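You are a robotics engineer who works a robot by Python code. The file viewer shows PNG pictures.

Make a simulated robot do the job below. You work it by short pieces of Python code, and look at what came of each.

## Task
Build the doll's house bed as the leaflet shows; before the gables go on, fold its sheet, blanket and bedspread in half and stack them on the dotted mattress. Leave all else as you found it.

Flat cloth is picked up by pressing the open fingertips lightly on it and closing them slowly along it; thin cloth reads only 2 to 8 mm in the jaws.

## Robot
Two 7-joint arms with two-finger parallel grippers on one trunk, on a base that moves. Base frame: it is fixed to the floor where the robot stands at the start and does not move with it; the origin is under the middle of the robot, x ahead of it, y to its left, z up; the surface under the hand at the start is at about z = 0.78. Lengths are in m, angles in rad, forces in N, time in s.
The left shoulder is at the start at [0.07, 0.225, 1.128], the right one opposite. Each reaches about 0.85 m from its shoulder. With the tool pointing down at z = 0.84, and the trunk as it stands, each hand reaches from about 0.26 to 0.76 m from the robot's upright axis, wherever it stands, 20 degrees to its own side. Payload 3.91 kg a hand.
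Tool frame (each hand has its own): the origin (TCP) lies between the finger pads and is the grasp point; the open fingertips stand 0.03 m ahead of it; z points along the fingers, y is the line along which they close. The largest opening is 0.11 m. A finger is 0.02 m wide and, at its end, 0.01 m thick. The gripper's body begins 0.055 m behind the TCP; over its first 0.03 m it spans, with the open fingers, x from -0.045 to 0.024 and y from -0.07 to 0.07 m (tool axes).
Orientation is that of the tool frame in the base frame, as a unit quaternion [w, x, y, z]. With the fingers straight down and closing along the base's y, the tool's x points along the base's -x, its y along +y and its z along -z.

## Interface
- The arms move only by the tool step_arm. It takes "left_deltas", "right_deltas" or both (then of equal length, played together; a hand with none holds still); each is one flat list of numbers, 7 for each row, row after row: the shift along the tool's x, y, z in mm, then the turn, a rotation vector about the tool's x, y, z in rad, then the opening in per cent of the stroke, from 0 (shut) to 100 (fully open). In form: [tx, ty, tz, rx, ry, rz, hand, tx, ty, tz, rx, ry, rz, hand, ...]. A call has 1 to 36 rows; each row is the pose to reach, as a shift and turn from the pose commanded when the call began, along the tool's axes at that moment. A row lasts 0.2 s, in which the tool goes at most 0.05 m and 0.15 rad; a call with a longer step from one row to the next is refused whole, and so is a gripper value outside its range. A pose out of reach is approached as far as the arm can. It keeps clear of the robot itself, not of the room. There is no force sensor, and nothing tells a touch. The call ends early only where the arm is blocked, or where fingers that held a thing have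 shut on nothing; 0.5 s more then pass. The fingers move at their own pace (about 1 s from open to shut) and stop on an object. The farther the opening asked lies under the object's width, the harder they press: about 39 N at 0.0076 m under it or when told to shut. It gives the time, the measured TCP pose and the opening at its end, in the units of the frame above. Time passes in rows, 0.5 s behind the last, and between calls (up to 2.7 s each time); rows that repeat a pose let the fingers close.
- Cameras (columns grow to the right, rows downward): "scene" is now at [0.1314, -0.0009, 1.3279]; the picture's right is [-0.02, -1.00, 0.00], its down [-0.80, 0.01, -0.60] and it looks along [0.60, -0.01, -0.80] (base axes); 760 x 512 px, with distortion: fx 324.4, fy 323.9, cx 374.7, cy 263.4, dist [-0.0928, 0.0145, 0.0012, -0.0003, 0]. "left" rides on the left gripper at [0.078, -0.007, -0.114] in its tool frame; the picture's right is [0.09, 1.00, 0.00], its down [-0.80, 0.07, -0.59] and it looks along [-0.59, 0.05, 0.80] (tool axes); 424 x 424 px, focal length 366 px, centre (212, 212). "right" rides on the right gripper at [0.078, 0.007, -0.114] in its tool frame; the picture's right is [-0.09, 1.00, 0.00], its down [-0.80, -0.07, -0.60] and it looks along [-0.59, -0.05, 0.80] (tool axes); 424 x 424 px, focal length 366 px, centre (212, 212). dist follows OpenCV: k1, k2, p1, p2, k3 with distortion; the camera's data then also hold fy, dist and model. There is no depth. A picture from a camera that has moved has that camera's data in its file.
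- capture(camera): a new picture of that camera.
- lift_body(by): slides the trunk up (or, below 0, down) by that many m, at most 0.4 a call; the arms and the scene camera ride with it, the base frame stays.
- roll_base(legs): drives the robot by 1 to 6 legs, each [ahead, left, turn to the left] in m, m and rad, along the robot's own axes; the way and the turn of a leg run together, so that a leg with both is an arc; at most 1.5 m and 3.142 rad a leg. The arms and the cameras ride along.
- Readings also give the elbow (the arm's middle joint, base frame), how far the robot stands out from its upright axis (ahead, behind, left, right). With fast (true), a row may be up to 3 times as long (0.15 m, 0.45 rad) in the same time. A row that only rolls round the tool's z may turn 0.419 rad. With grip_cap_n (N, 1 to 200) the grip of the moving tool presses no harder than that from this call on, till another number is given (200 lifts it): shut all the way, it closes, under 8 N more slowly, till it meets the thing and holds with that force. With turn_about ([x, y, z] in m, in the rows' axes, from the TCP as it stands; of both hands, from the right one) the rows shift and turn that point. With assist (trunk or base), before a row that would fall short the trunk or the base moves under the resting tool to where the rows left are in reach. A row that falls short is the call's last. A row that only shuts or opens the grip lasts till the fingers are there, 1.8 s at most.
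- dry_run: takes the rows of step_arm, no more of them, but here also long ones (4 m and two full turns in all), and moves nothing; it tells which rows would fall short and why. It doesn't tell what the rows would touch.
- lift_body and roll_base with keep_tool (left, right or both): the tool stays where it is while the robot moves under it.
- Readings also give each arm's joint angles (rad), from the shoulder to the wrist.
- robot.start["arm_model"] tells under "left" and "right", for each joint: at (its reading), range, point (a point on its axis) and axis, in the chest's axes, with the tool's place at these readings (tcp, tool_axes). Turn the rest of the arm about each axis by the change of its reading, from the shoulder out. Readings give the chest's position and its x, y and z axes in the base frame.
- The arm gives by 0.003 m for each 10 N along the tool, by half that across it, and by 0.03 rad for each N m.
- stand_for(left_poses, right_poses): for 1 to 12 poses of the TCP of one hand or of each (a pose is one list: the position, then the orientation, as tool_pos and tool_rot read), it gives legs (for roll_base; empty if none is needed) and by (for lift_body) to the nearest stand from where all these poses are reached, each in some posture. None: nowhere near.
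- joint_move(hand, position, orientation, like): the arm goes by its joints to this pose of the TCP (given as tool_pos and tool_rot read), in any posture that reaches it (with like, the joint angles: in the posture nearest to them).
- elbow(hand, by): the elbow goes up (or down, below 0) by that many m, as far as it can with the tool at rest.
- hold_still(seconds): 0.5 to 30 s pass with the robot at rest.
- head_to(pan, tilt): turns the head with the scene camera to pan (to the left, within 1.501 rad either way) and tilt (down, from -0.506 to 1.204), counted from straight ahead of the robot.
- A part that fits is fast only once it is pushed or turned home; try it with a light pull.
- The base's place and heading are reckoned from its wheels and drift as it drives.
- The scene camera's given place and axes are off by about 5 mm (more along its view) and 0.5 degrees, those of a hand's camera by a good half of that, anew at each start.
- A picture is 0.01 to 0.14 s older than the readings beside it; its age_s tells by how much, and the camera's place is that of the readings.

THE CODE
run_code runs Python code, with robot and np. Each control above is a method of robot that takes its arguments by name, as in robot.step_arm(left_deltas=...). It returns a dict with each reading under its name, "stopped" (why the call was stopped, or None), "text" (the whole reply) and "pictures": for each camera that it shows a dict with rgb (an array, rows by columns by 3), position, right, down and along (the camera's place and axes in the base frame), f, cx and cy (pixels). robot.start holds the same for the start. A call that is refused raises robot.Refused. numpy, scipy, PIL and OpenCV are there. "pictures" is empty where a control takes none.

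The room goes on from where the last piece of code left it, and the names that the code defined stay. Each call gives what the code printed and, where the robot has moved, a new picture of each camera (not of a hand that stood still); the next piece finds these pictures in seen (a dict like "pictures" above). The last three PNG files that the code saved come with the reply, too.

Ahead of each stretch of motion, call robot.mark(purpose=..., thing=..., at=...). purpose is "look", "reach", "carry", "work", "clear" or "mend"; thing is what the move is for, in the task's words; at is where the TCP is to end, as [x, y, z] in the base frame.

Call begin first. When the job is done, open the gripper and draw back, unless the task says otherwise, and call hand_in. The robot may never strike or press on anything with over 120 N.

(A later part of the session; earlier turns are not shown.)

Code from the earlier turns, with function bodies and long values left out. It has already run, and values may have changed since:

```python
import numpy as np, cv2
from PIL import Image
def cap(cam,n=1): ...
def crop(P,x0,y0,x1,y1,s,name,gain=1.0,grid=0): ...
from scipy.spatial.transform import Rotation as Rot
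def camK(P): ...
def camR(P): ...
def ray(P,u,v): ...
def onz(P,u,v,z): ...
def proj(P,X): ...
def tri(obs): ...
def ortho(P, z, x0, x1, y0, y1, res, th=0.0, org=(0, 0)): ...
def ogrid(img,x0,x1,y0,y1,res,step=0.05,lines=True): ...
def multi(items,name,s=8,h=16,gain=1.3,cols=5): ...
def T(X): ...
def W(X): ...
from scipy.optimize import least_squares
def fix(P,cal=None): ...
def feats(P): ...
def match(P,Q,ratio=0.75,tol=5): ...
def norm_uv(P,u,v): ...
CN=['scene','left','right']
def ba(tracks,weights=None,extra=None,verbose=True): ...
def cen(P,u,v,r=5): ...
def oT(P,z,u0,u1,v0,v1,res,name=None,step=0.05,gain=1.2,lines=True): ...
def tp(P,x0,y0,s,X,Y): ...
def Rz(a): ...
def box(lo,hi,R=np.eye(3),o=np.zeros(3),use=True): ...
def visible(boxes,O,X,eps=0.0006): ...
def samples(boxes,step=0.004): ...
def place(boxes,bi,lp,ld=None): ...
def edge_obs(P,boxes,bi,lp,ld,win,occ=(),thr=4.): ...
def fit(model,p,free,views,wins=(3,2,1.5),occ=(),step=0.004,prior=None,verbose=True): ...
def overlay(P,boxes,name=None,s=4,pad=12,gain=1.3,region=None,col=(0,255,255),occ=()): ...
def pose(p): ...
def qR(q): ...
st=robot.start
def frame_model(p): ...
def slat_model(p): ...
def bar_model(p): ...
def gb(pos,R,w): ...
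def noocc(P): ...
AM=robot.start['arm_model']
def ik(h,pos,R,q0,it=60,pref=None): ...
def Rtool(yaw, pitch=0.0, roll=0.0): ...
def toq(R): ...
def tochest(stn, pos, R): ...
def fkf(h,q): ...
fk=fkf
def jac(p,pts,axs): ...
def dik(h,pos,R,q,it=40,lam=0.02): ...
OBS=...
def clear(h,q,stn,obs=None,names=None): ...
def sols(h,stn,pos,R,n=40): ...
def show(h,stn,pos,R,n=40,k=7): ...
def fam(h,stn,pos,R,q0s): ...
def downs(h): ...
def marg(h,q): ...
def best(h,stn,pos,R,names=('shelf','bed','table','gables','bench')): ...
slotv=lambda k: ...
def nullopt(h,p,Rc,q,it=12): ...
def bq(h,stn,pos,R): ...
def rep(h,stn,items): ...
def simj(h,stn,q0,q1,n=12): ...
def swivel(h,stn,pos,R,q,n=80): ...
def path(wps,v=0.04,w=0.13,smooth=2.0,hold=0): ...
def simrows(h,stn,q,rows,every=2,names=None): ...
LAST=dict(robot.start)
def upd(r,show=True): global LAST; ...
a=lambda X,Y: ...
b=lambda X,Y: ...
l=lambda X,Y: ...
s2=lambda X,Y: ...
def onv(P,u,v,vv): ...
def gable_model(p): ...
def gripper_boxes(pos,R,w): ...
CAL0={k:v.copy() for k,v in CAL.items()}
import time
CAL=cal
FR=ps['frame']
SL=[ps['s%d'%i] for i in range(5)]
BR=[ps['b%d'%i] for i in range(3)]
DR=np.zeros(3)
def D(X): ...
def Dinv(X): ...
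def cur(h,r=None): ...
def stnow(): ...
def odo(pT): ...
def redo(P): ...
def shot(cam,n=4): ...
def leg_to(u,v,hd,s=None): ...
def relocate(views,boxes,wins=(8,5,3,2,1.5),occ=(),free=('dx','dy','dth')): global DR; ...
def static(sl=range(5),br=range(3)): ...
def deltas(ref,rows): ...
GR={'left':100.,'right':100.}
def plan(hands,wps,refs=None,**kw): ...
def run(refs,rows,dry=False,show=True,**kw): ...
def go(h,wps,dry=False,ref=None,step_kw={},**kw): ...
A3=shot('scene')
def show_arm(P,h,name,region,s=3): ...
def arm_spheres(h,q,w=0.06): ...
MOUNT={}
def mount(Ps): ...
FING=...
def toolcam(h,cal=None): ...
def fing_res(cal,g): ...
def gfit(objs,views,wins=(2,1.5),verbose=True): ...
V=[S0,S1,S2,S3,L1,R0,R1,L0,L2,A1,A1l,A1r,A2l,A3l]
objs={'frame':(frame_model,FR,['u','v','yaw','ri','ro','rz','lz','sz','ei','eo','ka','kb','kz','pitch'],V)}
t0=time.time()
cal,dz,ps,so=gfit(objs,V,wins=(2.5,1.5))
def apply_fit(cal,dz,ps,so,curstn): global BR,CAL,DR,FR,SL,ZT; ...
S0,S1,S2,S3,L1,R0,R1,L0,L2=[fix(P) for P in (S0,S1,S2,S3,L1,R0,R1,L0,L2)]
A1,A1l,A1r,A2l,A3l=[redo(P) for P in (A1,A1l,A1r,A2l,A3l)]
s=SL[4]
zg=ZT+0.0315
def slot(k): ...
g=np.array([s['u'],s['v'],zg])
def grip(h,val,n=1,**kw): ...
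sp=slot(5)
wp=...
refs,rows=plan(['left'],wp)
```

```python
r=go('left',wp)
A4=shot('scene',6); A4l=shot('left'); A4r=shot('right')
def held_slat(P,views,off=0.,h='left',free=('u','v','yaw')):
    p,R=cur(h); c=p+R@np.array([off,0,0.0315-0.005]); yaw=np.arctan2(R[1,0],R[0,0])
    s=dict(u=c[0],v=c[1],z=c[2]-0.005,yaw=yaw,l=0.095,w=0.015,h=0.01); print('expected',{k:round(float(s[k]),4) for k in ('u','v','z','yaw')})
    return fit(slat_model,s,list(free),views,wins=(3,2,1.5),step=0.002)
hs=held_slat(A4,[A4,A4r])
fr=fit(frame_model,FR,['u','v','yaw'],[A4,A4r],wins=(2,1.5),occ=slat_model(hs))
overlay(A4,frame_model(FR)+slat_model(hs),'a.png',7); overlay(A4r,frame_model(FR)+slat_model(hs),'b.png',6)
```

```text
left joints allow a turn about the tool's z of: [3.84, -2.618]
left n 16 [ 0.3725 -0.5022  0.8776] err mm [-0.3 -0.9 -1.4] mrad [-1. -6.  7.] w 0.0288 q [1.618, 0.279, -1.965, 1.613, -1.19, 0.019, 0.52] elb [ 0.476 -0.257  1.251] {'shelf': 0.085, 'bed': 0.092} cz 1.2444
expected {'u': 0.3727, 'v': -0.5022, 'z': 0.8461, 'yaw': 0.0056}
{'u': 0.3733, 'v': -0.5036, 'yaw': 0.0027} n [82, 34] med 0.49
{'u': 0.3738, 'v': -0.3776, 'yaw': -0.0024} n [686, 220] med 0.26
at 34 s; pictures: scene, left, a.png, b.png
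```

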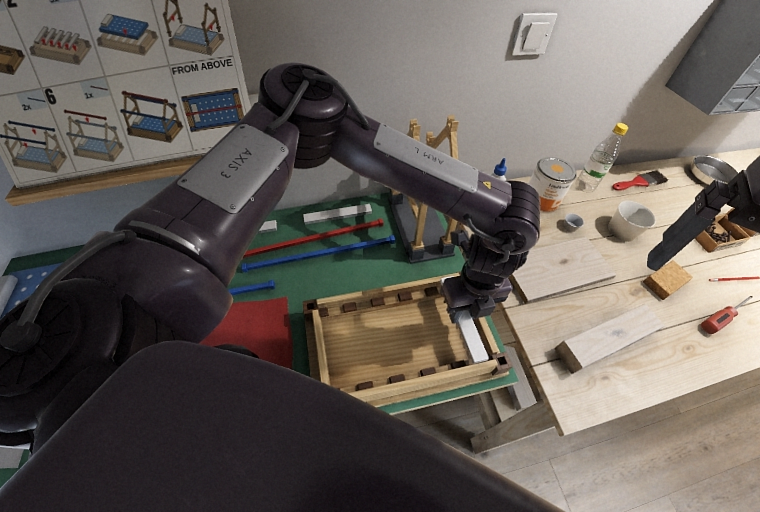

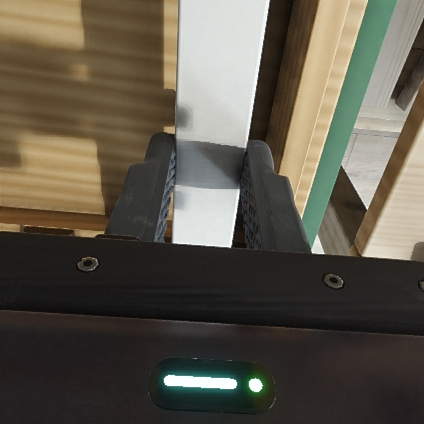

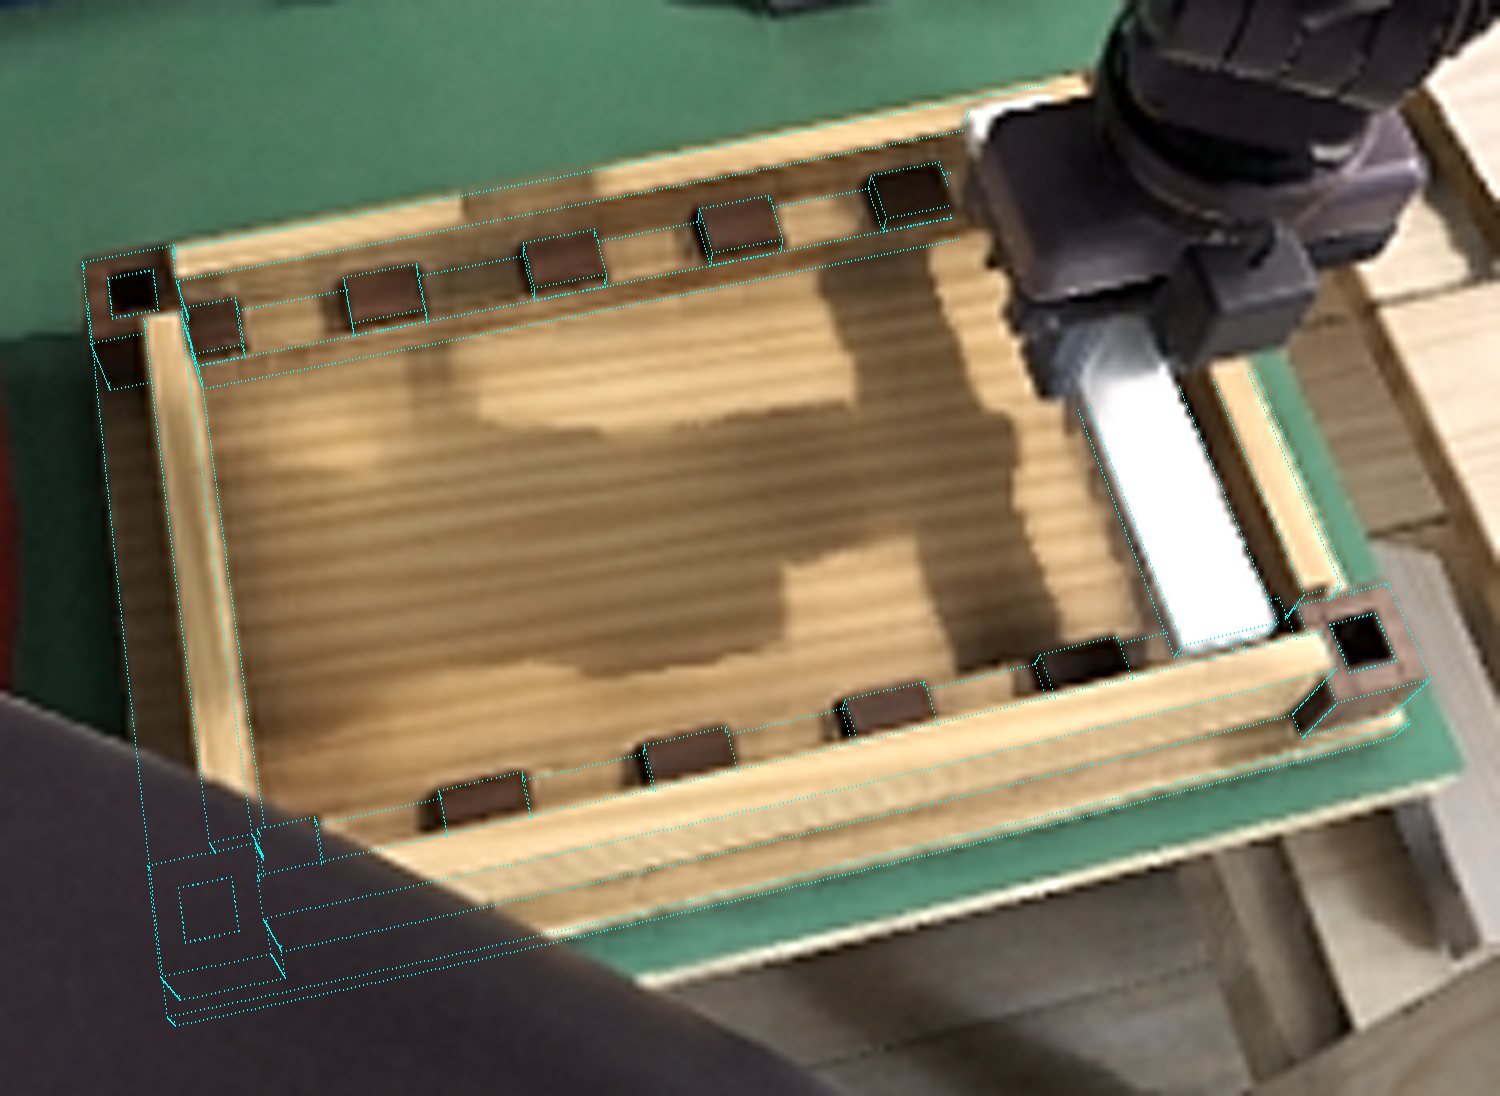

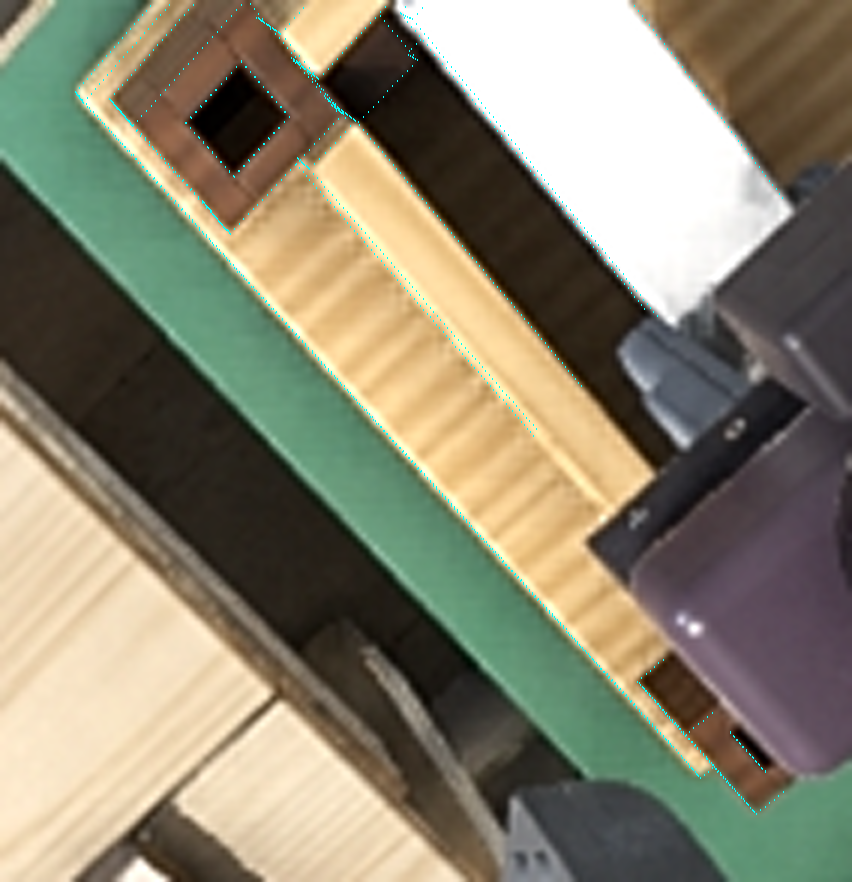

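```python
p,R=cur('left'); t=np.array([p[0]+0.0008,p[1]+0.0016,0])
Rs=Rtool(-0.001)
r=go('left',[(t+[0,0,0.8755],Rs,0,{'t':1}),(t+[0,0,0.866],Rs,0,{'v':0.005})],smooth=1)
A5=shot('scene',6); A5l=shot('left')
hs=held_slat(A5,[A5])
overlay(A5,frame_model(FR)+slat_model(hs),'a.png',10,region=(410,255,530,395),gain=1.0)
print('change in hand cam',np.abs(A5l['rgb'][20:230,185:240].astype(int)-A4l['rgb'][20:230,185:240]).mean())
```

```text
left joints allow a turn about the tool's z of: [3.84, -2.618]
left n 4 [ 0.3732 -0.5008  0.8658] err mm [-0.2 -0.2 -0.2] mrad [ 4.  4. -4.] w 0.0288 q [1.595, 0.278, -1.977, 1.593, -1.171, 0.016, 0.494] elb [ 0.476 -0.257  1.244] {'bed': 0.081, 'shelf': 0.085} cz 1.2444
expected {'u': 0.3731, 'v': -0.5007, 'z': 0.8343, 'yaw': -0.0046}
{'u': 0.3734, 'v': -0.5016, 'yaw': -0.0165} n [81] med 0.19
change in hand cam 2.663780663780664
at 35 s; pictures: scene, left, a.png
```

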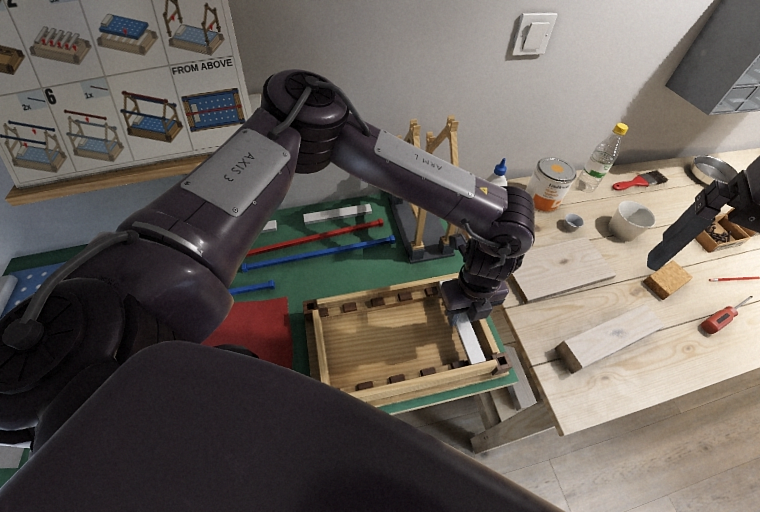

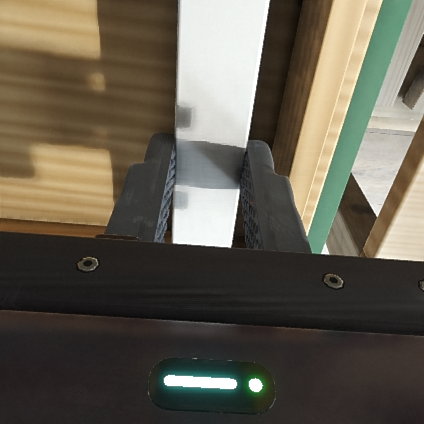

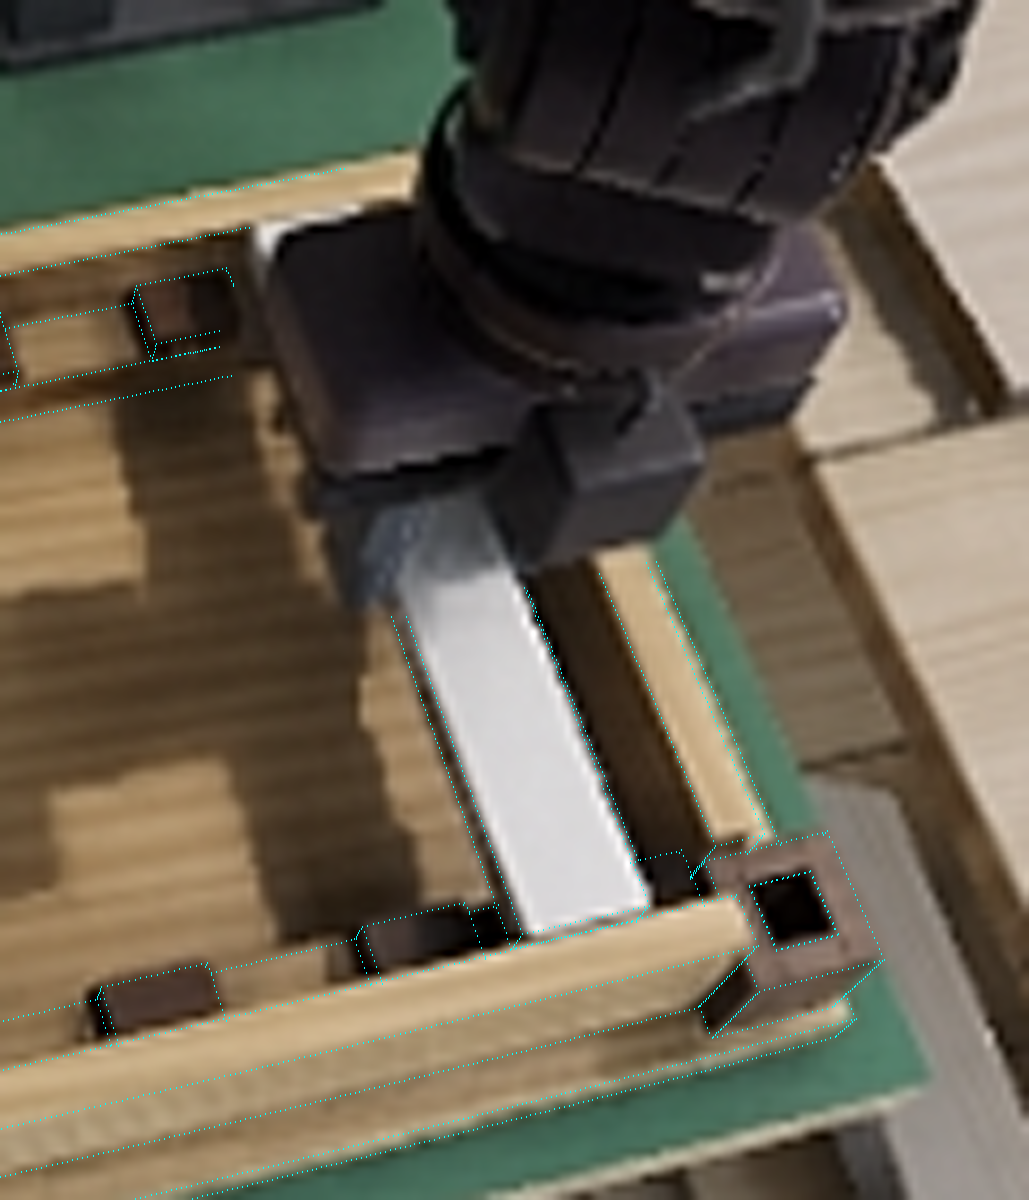

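```python
r=go('left',[(t+[0,0,0.8449],Rtool(0.001),0,{'v':0.01})],smooth=1)
robot.mark(purpose="clear", thing="slat", at=odo(t+[0,0,0.90]))
r=grip('left',37)
print(stnow(),LAST['left_joint angles'])
```

```text
left joints allow a turn about the tool's z of: [3.84, -2.618]
left n 4 [ 0.3733 -0.5005  0.8463] err mm [-0.   0.1  1.4] mrad [-4. -2. -4.] w 0.0288 q [1.557, 0.269, -1.998, 1.567, -1.136, -0.017, 0.478] elb [ 0.475 -0.259  1.232] {'bed': 0.06, 'shelf': 0.087} cz 1.2445
left w 0.0408 [ 0.3733 -0.5001  0.8448]
(np.float64(0.013464620127157184), np.float64(-0.21961878377330568), np.float64(-0.7550594251609295), np.float64(1.2444)) [1.555, 0.269, -1.998, 1.566, -1.134, -0.019, 0.478]
at 37 s; pictures: scene, left
```

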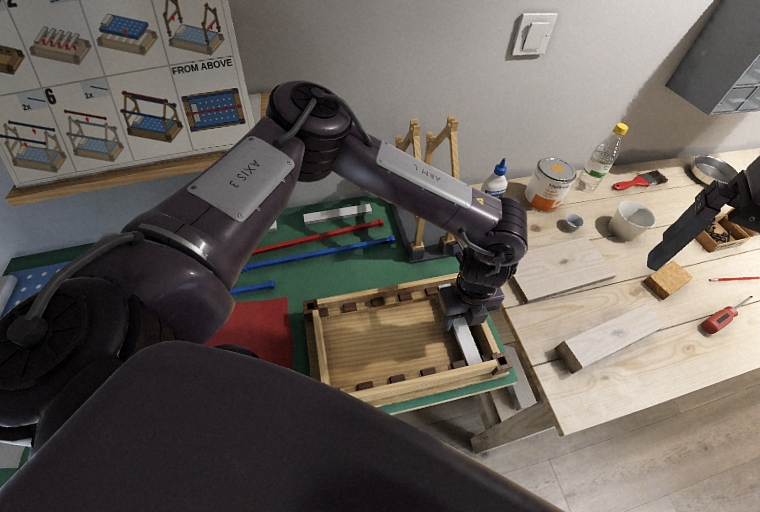

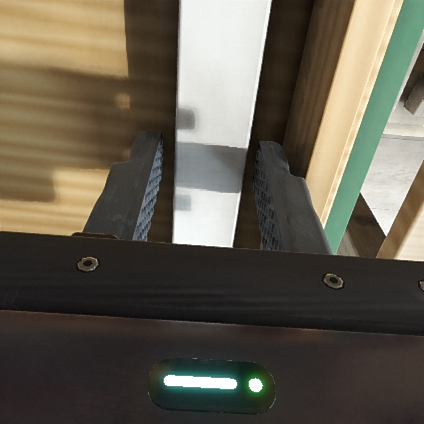

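```python
def rstep(h,pc,Rc,q,gain=0.5,mg=0.4):
    rg=AM[h]['_rg']
    q,e=dik(h,pc,Rc,q,30)
    for k in range(3):
        pp,Rq,pts,axs=fk(h,q); n=np.linalg.svd(jac(pp,pts,axs))[2][-1]
        gvec=np.maximum(rg[:,0]+mg-q,0)-np.maximum(q-(rg[:,1]-mg),0); gvec[3]=0
        d=n*(n@gvec)*gain
        q2,e2=dik(h,pc,Rc,np.clip(q+d,rg[:,0],rg[:,1]),10)
        if e2<max(e,3e-4): q,e=q2,e2
    return q,e
def simrows(h,stn,q,rows,every=2,names=None,quiet=False):
    mc={}; me=0
    for i,(p,R,g) in enumerate(rows):
        pc,Rc=tochest(stn,p,R); q,e=rstep(h,pc,Rc,q); me=max(me,e)
        c=clear(h,q,stn,names=names); kk=sorted(c,key=c.get)[:2]
        for k in c: mc[k]=min(mc.get(k,9),c[k])
        if not quiet and (i%every==0 or i==len(rows)-1 or e>1e-3): print(i,p.round(3),q.round(2),'e%.3f'%e,fk(h,q)[2][3].round(2),{a:round(float(c[a]),3) for a in kk})
    if quiet: print('  n',len(rows),'end',q.round(2),'maxe %.3f'%me,'elb',fk(h,q)[2][3].round(2),{a:round(float(mc[a]),3) for a in sorted(mc,key=mc.get)[:3]})
    return q
def seq(h,stn,q,start,legs,quiet=True):
    for wps in legs:
        GRs=GR[h]; refs,rows=plan([h],wps,{h:start}); q=simrows(h,stn,q,rows[h],quiet=quiet); start=rows[h][-1][:2]
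    return q,start
def tcp_for(tip,R,lift=0.):
    """TCP such that the fingertips' middle is at tip (x,y) and their lowest corner at tip z"""
    low=0.0095*abs(R[2,0])
    return np.array(tip,float)+[0,0,low+lift]-R[:,2]*0.03
OBS['gables']=([0.578,-0.57,0.78],[0.81,-0.468,0.99]); OBS['gabtop']=([0.65,-0.57,0.78],[0.74,-0.468,1.09])
def dirv(a): return np.array([np.cos(a),np.sin(a),0])
stn=stnow(); q=np.array(LAST['left_joint angles'])
for camfar in (True,False):
  for pit in (0.4,):
    print('camfar',camfar,pit)
    def RR(yaw): return Rtool(yaw,pit) if camfar else Rtool(yaw+np.pi,-pit)
    off=0.065
    p,R=cur('left'); legs=[]
    for s,k in ((SL[1],4),(SL[0],3)):
        Rg=RR(s['yaw']); g=tcp_for(np.array([s['u'],s['v'],ZT+0.0015])-off*dirv(s['yaw']),Rg)
        Rp=RR(0); t=tcp_for(slot(k)+[-off,0,ZT+0.0345],Rp)
        legs.append([(p+[0,0,0.05],R,40),(g+[-0.12,-0.12,0.09],Rg,46),(g+[-0.01,0,0.035],Rg,46),(g,Rg,46)])
        legs.append([(g+[0,0,0.03],Rg,0),(g+[-0.1,-0.1,0.08],Rg,0),(t+[0,0,0.05],Rp,0),(t,Rp,0)]); p,R=t,Rp
    seq('left',stn,q,cur('left'),legs)
```

```text
camfar True 0.4
  n 21 end [ 1.53  2.06 -2.22  1.69 -0.51 -0.19 -1.26] maxe 0.000 elb [-0.06  0.5  -0.01] {'shelf': 0.034, 'bed': 0.067, 'table': 0.075}
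  n 21 end [ 1.74 -0.17 -2.26  1.86 -1.21 -0.19  1.18] maxe 0.001 elb [0.36 0.16 0.04] {'shelf': 0.032, 'bed': 0.047, 'table': 0.085}
  n 24 end [ 1.33  1.9  -2.31  1.18 -0.22  0.45 -1.62] maxe 0.024 elb [-0.02  0.51  0.01] {'shelf': 0.029, 'bed': 0.058, 'table': 0.075}
  n 22 end [ 1.74 -0.1  -2.29  2.07 -1.22 -0.29  1.32] maxe 0.215 elb [0.36 0.18 0.04] {'shelf': 0.03, 'bed': 0.047, 'table': 0.086}
camfar False 0.4
  n 33 end [-1.15  2.49 -0.86  1.77  0.47 -0.19 -3.  ] maxe 0.079 elb [0.28 0.42 0.08] {'shelf': 0.006, 'bed': 0.067, 'gables': 0.093}
  n 21 end [-1.15  2.57  0.81  2.32 -0.93 -0.32 -2.42] maxe 0.153 elb [0.31 0.38 0.09] {'shelf': 0.005, 'bed': 0.093, 'table': 0.104}
  n 24 end [-0.06  1.24 -2.57  0.03  1.23  0.08 -3.  ] maxe 0.212 elb [ 0.04  0.5  -0.11] {'shelf': 0.009, 'table': 0.068, 'bed': 0.073}
  n 22 end [ 1.11 -0.17 -2.57  0.03  1.47  2.01 -0.69] maxe 0.383 elb [ 0.32  0.16 -0.15] {'gables': -0.045, 'gabtop': -0.012, 'table': 0.0}
at 37 s; pictures: none, as the robot has not moved
```

```python
pit=0.4; off=0.058
def gp(s,pit=pit,off=off,dyaw=0.):
    Rg=Rtool(s['yaw']+dyaw,pit); return tcp_for(np.array([s['u'],s['v'],ZT+0.001])-off*dirv(s['yaw']+dyaw),Rg),Rg
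def pp_(k,pit=pit,off=off,yaw=0.):
    Rp=Rtool(yaw+FR['yaw'],pit); return tcp_for(slot(k)+[0,0,ZT+0.001+0.0335]-off*dirv(yaw+FR['yaw']),Rp),Rp
p,R=cur('left')
g,Rg=gp(SL[0]); t,Rp=pp_(4)
leg1=[(p+[0,0,0.045],R,40),(np.array([0.46,-0.2,0.905]),Rtool(-0.1,0.2),46),(g+[-0.10,-0.08,0.07],Rg,46),(g+[-0.012,0.005,0.035],Rg,46),(g,Rg,46)]
leg2=[(g+[-0.005,0,0.03],Rg,0),(g+[-0.12,-0.12,0.08],Rg,0),(np.array([0.43,-0.22,0.90]),Rp,0),(t+[0,0,0.05],Rp,0),(t,Rp,0)]
print(go('left',leg1,dry=True))
seq('left',stn,q,cur('left'),[leg1,leg2],quiet=False)
```

```text
every row is in reach
0 [ 0.373 -0.5    0.856] [ 1.59  0.26 -2.02  1.58 -1.12  0.02  0.49] e0.000 [ 0.36  0.29 -0.  ] {'bed': 0.067, 'shelf': 0.088}
2 [ 0.383 -0.466  0.891] [ 1.73  0.36 -2.07  1.77 -1.12  0.04  0.55] e0.000 [0.35 0.31 0.04] {'shelf': 0.066, 'gables': 0.093}
4 [ 0.405 -0.39   0.895] [ 1.82  0.57 -2.18  2.02 -1.09 -0.07  0.53] e0.000 [0.32 0.37 0.05] {'shelf': 0.042, 'gables': 0.105}
6 [ 0.427 -0.314  0.899] [ 1.86  0.85 -2.24  2.21 -1.14 -0.22  0.4 ] e0.000 [0.27 0.44 0.05] {'shelf': 0.034, 'bed': 0.108}
8 [ 0.449 -0.238  0.903] [ 1.88  1.22 -2.27  2.34 -1.23 -0.37  0.15] e0.000 [0.18 0.5  0.02] {'shelf': 0.056, 'bed': 0.111}
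10 [ 0.471 -0.161  0.903] [ 1.81  1.7  -2.18  2.4  -1.26 -0.5  -0.31] e0.000 [ 0.05  0.52 -0.02] {'shelf': 0.083, 'bed': 0.109}
12 [ 0.492 -0.085  0.898] [ 1.7   2.12 -2.07  2.36 -1.12 -0.49 -0.89] e0.000 [-0.07  0.49 -0.03] {'shelf': 0.074, 'bed': 0.124}
14 [ 0.514 -0.008  0.893] [ 1.58  2.35 -1.99  2.24 -0.93 -0.34 -1.34] e0.000 [-0.13  0.45 -0.01] {'shelf': 0.066, 'table': 0.157}
16 [0.535 0.068 0.888] [ 1.43  2.41 -1.96  2.06 -0.74 -0.11 -1.62] e0.000 [-0.14  0.44  0.02] {'shelf': 0.061, 'table': 0.151}
18 [0.563 0.141 0.88 ] [ 1.34  2.36 -1.98  1.81 -0.6   0.12 -1.78] e0.000 [-0.13  0.45  0.04] {'shelf': 0.06, 'table': 0.142}
20 [0.614 0.197 0.86 ] [ 1.38  2.17 -2.05  1.47 -0.55  0.29 -1.83] e0.000 [-0.09  0.48  0.02] {'shelf': 0.047, 'table': 0.122}
22 [0.652 0.221 0.823] [ 1.51  1.98 -2.28  1.18 -0.45  0.41 -1.8 ] e0.000 [-0.04  0.51 -0.01] {'shelf': 0.022, 'table': 0.085}
23 [0.655 0.22  0.813] [ 1.54  1.94 -2.35  1.14 -0.4   0.42 -1.77] e0.000 [-0.03  0.51 -0.01] {'shelf': 0.027, 'table': 0.075}
0 [0.653 0.219 0.823] [ 1.49  1.97 -2.28  1.18 -0.43  0.41 -1.78] e0.000 [-0.04  0.51 -0.  ] {'shelf': 0.022, 'table': 0.085}
2 [0.62  0.188 0.856] [ 1.37  2.14 -2.06  1.47 -0.53  0.28 -1.8 ] e0.000 [-0.08  0.49  0.02] {'shelf': 0.041, 'table': 0.118}
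4 [0.569 0.135 0.879] [ 1.27  2.32 -1.97  1.81 -0.53  0.13 -1.73] e0.000 [-0.12  0.46  0.05] {'shelf': 0.06, 'table': 0.14}
6 [0.528 0.074 0.893] [ 1.16  2.4  -1.93  2.1  -0.47 -0.03 -1.59] e0.000 [-0.13  0.44  0.08] {'shelf': 0.063, 'table': 0.155}
8 [0.503 0.002 0.895] [ 1.1   2.34 -1.9   2.31 -0.46 -0.28 -1.35] e0.000 [-0.11  0.45  0.08] {'shelf': 0.078, 'table': 0.157}
10 [ 0.479 -0.071  0.897] [ 1.12  2.16 -1.86  2.46 -0.58 -0.56 -1.01] e0.000 [-0.07  0.48  0.06] {'shelf': 0.096, 'bed': 0.128}
12 [ 0.455 -0.144  0.898] [ 1.53  1.81 -2.08  2.51 -1.06 -0.8  -0.39] e0.001 [ 0.01  0.52 -0.01] {'bed': 0.099, 'shelf': 0.115}
14 [ 0.429 -0.216  0.9  ] [ 1.68  1.13 -2.2   2.47 -1.4  -0.73  0.54] e0.000 [0.21 0.49 0.  ] {'shelf': 0.044, 'bed': 0.1}
16 [ 0.393 -0.283  0.899] [ 1.83  0.56 -2.31  2.39 -1.33 -0.5   0.99] e0.000 [0.32 0.37 0.06] {'shelf': 0.042, 'bed': 0.1}
18 [ 0.355 -0.35   0.898] [ 1.9   0.18 -2.29  2.26 -1.23 -0.29  1.17] e0.000 [0.35 0.26 0.09] {'bed': 0.099, 'shelf': 0.112}
20 [ 0.317 -0.415  0.896] [ 1.92 -0.07 -2.24  2.06 -1.18 -0.12  1.22] e0.000 [0.35 0.19 0.09] {'bed': 0.096, 'table': 0.157}
22 [ 0.303 -0.439  0.857] [ 1.78 -0.15 -2.26  1.89 -1.19 -0.16  1.18] e0.000 [0.36 0.16 0.05] {'bed': 0.058, 'table': 0.119}
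23 [ 0.303 -0.439  0.847] [ 1.74 -0.15 -2.26  1.87 -1.21 -0.19  1.16] e0.000 [0.36 0.17 0.04] {'bed': 0.047, 'table': 0.108}
at 37 s; pictures: scene
```

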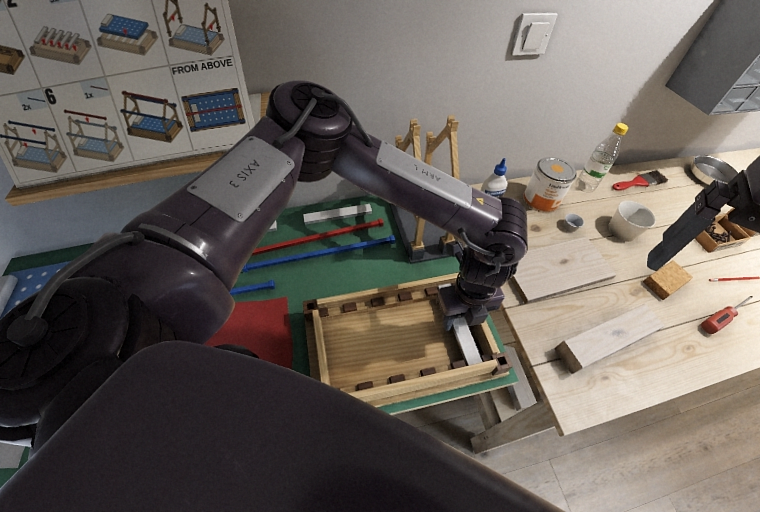

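```python
OBS['shelf']=([0.610,-0.197,1.103],[0.84,0.28,1.17]); OBS['leaf']=([0.648,-0.18,1.17],[0.84,0.26,1.25]); OBS['leaf2']=([0.69,-0.18,1.25],[0.84,0.26,1.40])
leg1=[(p+[0,0,0.045],R,40),(np.array([0.46,-0.28,0.90]),Rtool(-0.08,0.15),46),(np.array([0.53,0.0,0.885]),Rtool(-0.28,0.33),46),(g+[-0.07,-0.04,0.055],Rg,46),(g+[-0.014,0.006,0.03],Rg,46)]
seq('left',stn,q,cur('left'),[leg1]); print(go('left',leg1,dry=True))
robot.mark(purpose="reach", thing="slat", at=odo(g))
r=go('left',leg1)
B1l=shot('left'); B1=shot('scene')
overlay(B1l,static(range(4)),'a.png',3,gain=1,region=(0,0,424,270))
s5=fit(slat_model,dict(SL[4],u=0.373,v=-0.501,yaw=0,z=ZT+0.033),['u','v','yaw','z'],[B1,shot('right')],occ=frame_model(FR))
overlay(B1,frame_model(FR)+slat_model(s5),'b.png',6,gain=1)
```

```text
n 23 end [ 1.49  2.05 -2.17  1.23 -0.55  0.39 -1.87] maxe 0.000 elb [-0.06  0.5  -0.  ] {'shelf': 0.021, 'bed': 0.067, 'leaf': 0.078}
every row is in reach
left joints allow a turn about the tool's z of: [1.92, -5.934]
left n 23 [0.6398 0.2259 0.8432] err mm [-1.7  0.1  0. ] mrad [-4.  1.  3.] w 0.0496 q [1.613, 2.107, -2.155, 1.236, -0.668, 0.33, -1.974] elb [0.301 0.186 1.228] {'shelf': 0.022, 'leaf': 0.086} cz 1.2447
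{'u': 0.3726, 'v': -0.5012, 'yaw': 0.0023, 'z': 0.814} n [98, 90] med 0.15
at 43 s; pictures: scene, left, a.png, b.png
```

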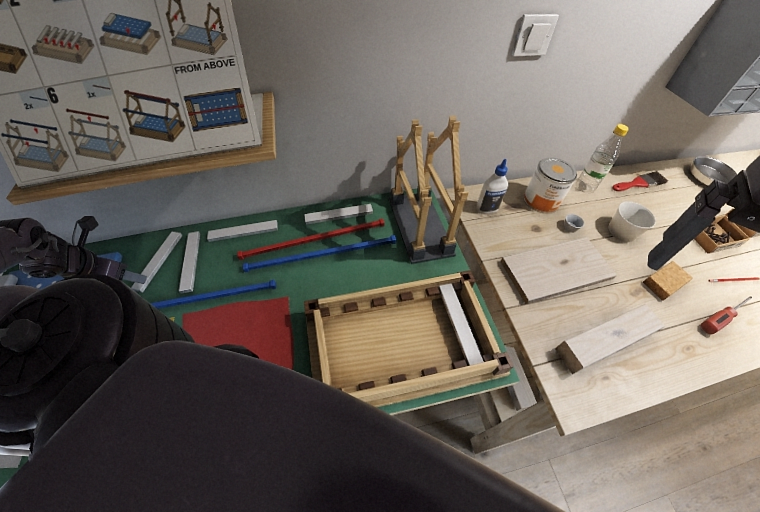

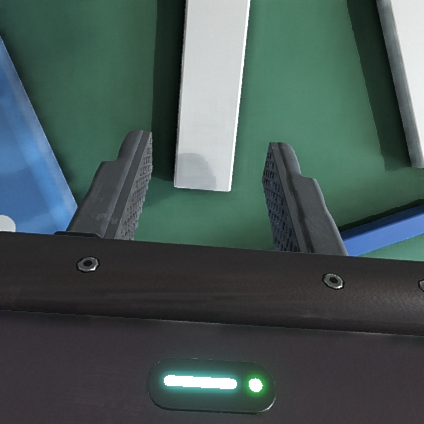

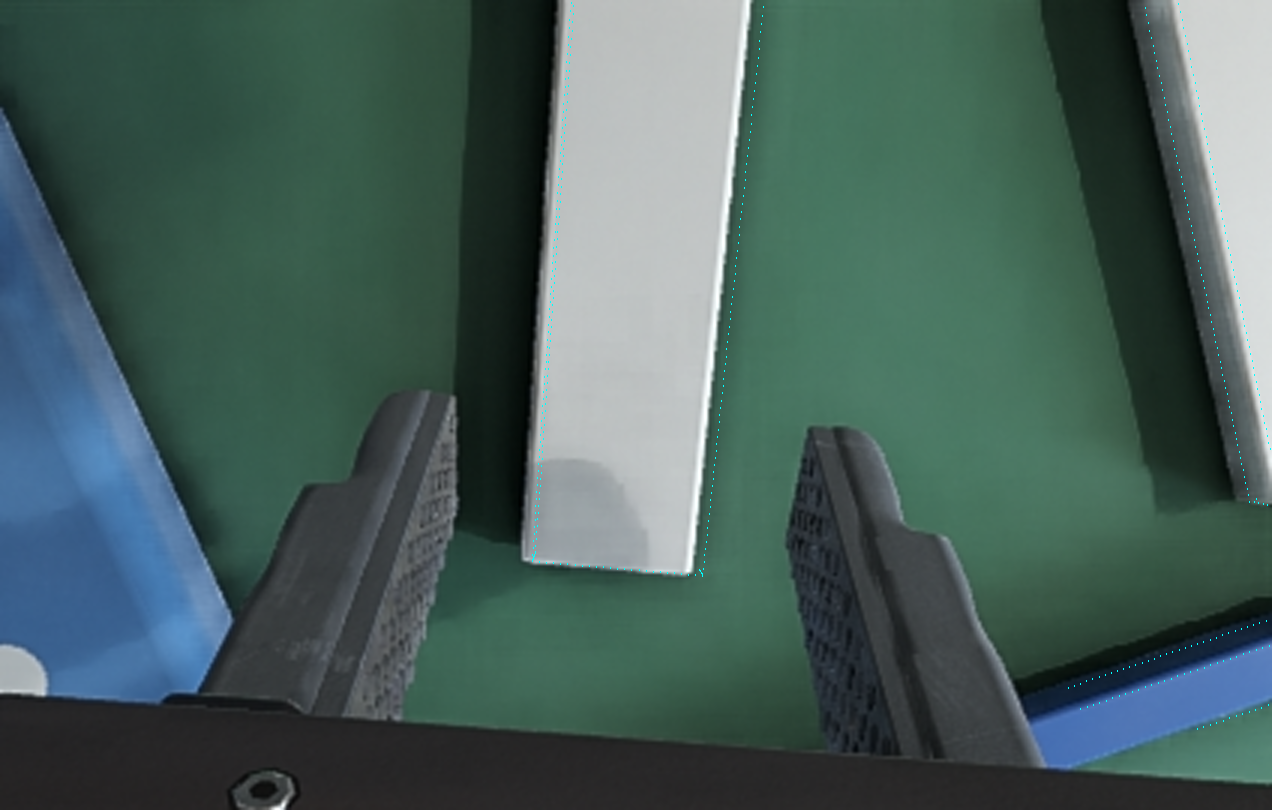

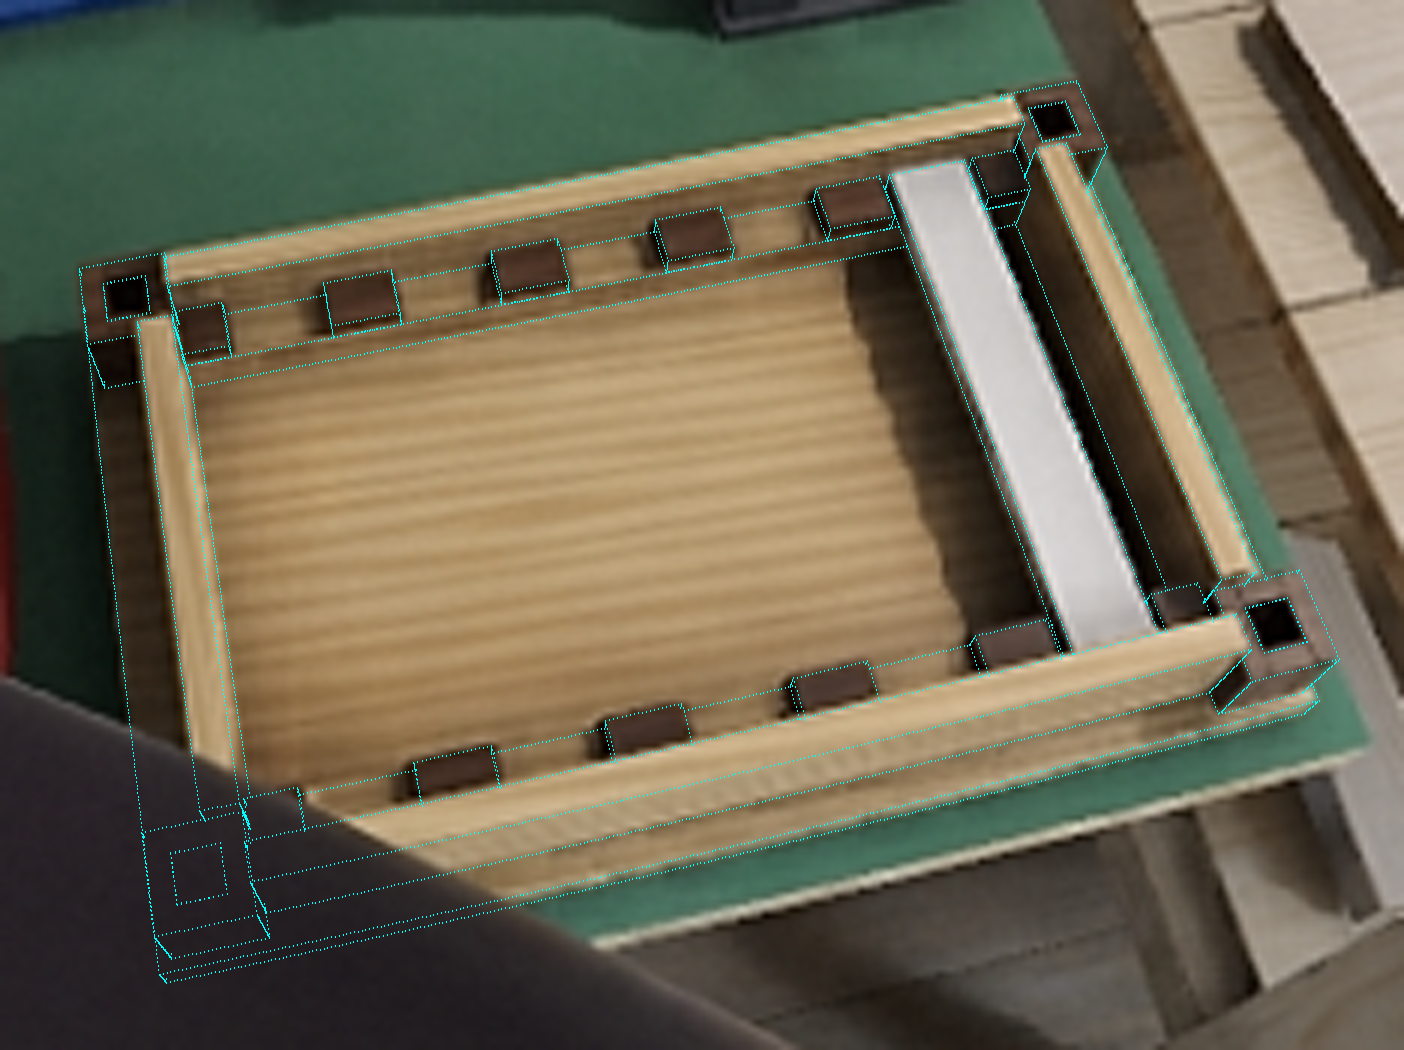

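```python
def refit_slat(s,P):
    return fit(slat_model,s,['u','v','yaw'],[P],wins=(7,4,2),step=0.002,prior=dict(u=0.003,v=0.003,yaw=0.02))
s=refit_slat(SL[0],B1l); print(SL[0])
g,Rg=gp(s)
r=go('left',[(g+[-0.002,0.001,0.012],Rg,46,{'v':0.02}),(g,Rg,46,{'v':0.012})],smooth=1.5)
robot.mark(purpose="carry", thing="slat", at=odo(pp_(4)[0]))
r=grip('left',0)
B2l=shot('left')
s2_=refit_slat(s,B2l)
def inhand(h,s):
    p,R=cur(h); Rs=Rz(s['yaw']); return R.T@(np.array([s['u'],s['v'],s['z']])-p),R.T@Rs
IH=inhand('left',s2_); print(IH)
overlay(B2l,slat_model(s2_),'a.png',3,gain=1,region=(0,0,424,270))
```

```text
{'u': 0.7194, 'v': 0.1926, 'yaw': -0.4307} n [66] med 0.21
{'u': np.float64(0.7188214769530481), 'v': np.float64(0.19078850790749602), 'yaw': np.float64(-0.42922806088922294), 'z': np.float64(0.7808225069590854), 'l': 0.095, 'w': 0.015, 'h': 0.01}
left joints allow a turn about the tool's z of: [1.745, -6.109]
left n 4 [0.6569 0.2214 0.8127] err mm [ 0.9 -0.3 -0.5] mrad [ 6. -1. -4.] w 0.0496 q [1.719, 2.007, -2.342, 1.126, -0.576, 0.36, -1.937] elb [0.329 0.175 1.214] {'shelf': 0.02, 'table': 0.077} cz 1.2448
left w 0.0288 [0.6569 0.2221 0.8131]
{'u': 0.72, 'v': 0.1942, 'yaw': -0.4408} n [22] med 0.09
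(array([ 0.0512, -0.0012,  0.0564]), array([[ 0.9224,  0.0042,  0.3861],
       [ 0.0059, -1.    , -0.0033],
       [ 0.3861,  0.0054, -0.9224]]))
at 45 s; pictures: scene, left, a.png
```

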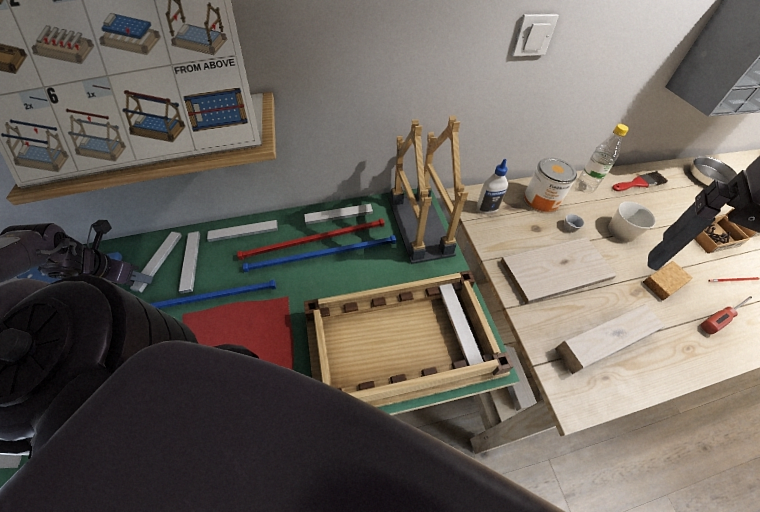

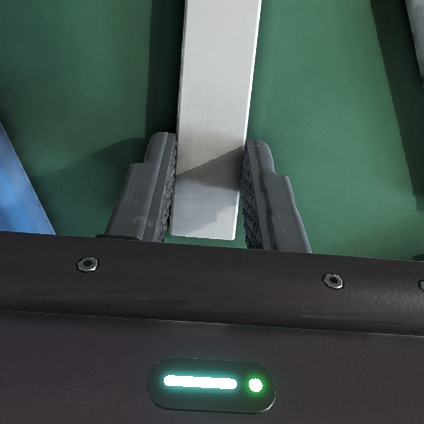

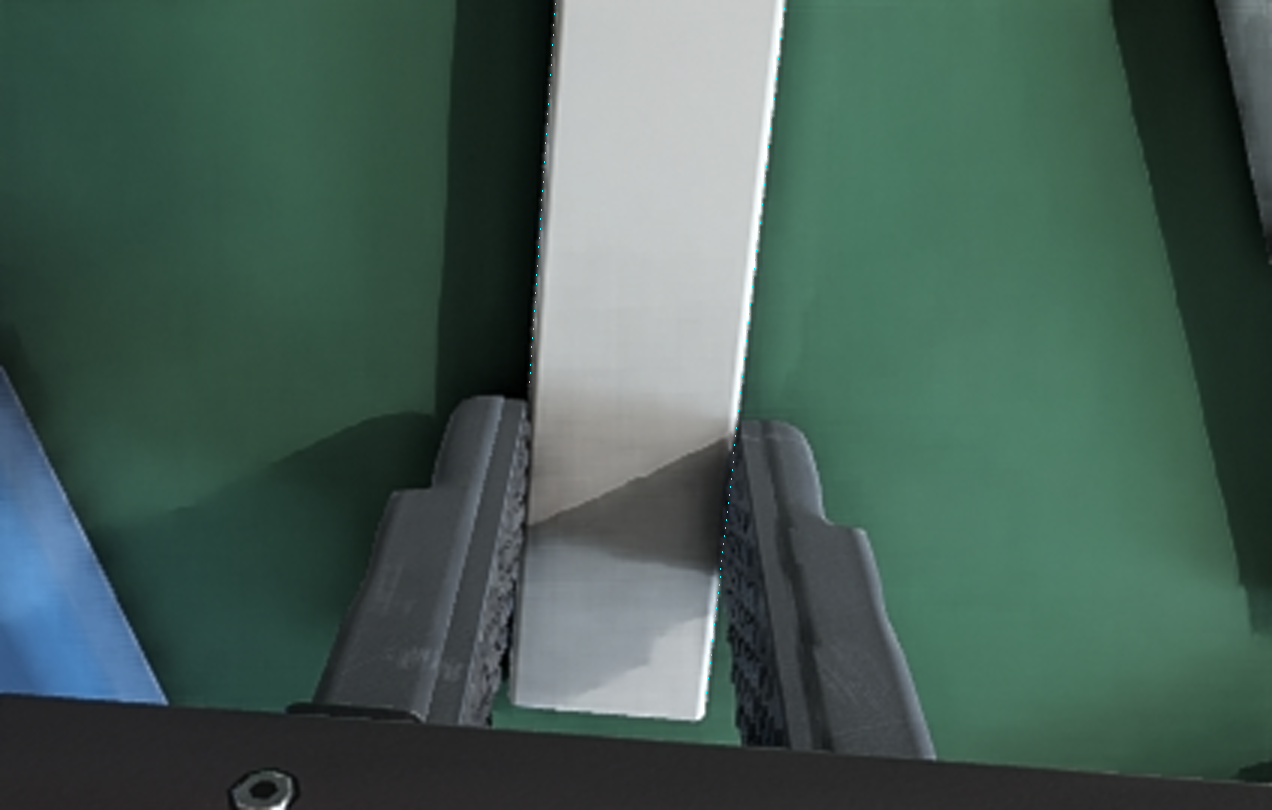

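```python
def tool_for(IH,u,v,z,yaw):
    Rt=Rz(yaw)@IH[1].T; return np.array([u,v,z])-Rt@IH[0],Rt
ZL=ZT+0.0332
def carry_leaning(k,g,Rg):
    sp=slot(k); t,Rp=tool_for(IH,sp[0],sp[1],ZL,FR['yaw']); yg=np.arctan2(Rg[1,0],Rg[0,0])
    return [(g+[-0.008,0,0.028],Rg,0),(np.array([0.56,g[1]-0.09,0.875]),Rtool(yg*0.8,pit),0),(np.array([0.52,-0.08,0.895]),Rtool(yg*0.5,pit),0),(np.array([0.46,-0.26,0.90]),Rp,0),(t+[0.004,0.004,0.052],Rp,0),(t+[0,0,0.034],Rp,0,{'v':0.02})],t,Rp
wp,t,Rp=carry_leaning(4,*cur('left'))
seq('left',stnow(),np.array(LAST['left_joint angles']),cur('left'),[wp]); d=go('left',wp,dry=True); print(d)
if 'every row' in d:
    r=go('left',wp)
    B3l=shot('left'); B3=shot('scene')
    def held(h='left',base=SL[0]):
        p,R=cur(h); c=p+R@IH[0]; Rs=R@IH[1]; return dict(base,u=c[0],v=c[1],z=c[2],yaw=np.arctan2(Rs[1,0],Rs[0,0]))
    hs=held(); print(hs)
    overlay(B3l,frame_model(FR)+slat_model(hs)+slat_model(s5),'a.png',3.5,gain=1,region=(0,0,424,270))
    overlay(B3,frame_model(FR)+slat_model(hs)+slat_model(s5),'b.png',6,gain=1)
```

```text
n 23 end [ 1.86 -0.15 -2.23  1.92 -1.19 -0.09  1.19] maxe 0.000 elb [0.35 0.16 0.07] {'shelf': 0.016, 'leaf': 0.07, 'bed': 0.081}
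every row is in reach
left joints allow a turn about the tool's z of: [2.269, -1.92]
left n 23 [ 0.3057 -0.4423  0.8802] err mm [ 1.9 -1.3 -0.1] mrad [-4. -1. -1.] w 0.0288 q [1.794, -0.093, -2.175, 1.925, -1.276, -0.157, 1.166] elb [ 0.401 -0.335  1.301] {'bed': 0.083, 'table': 0.144} cz 1.246
{'u': np.float64(0.37475770957739474), 'v': np.float64(-0.4408303512571849), 'yaw': np.float64(-0.002170126341110115), 'z': np.float64(0.8479603677668867), 'l': 0.095, 'w': 0.015, 'h': 0.01}
at 51 s; pictures: scene, left, a.png, b.png
```

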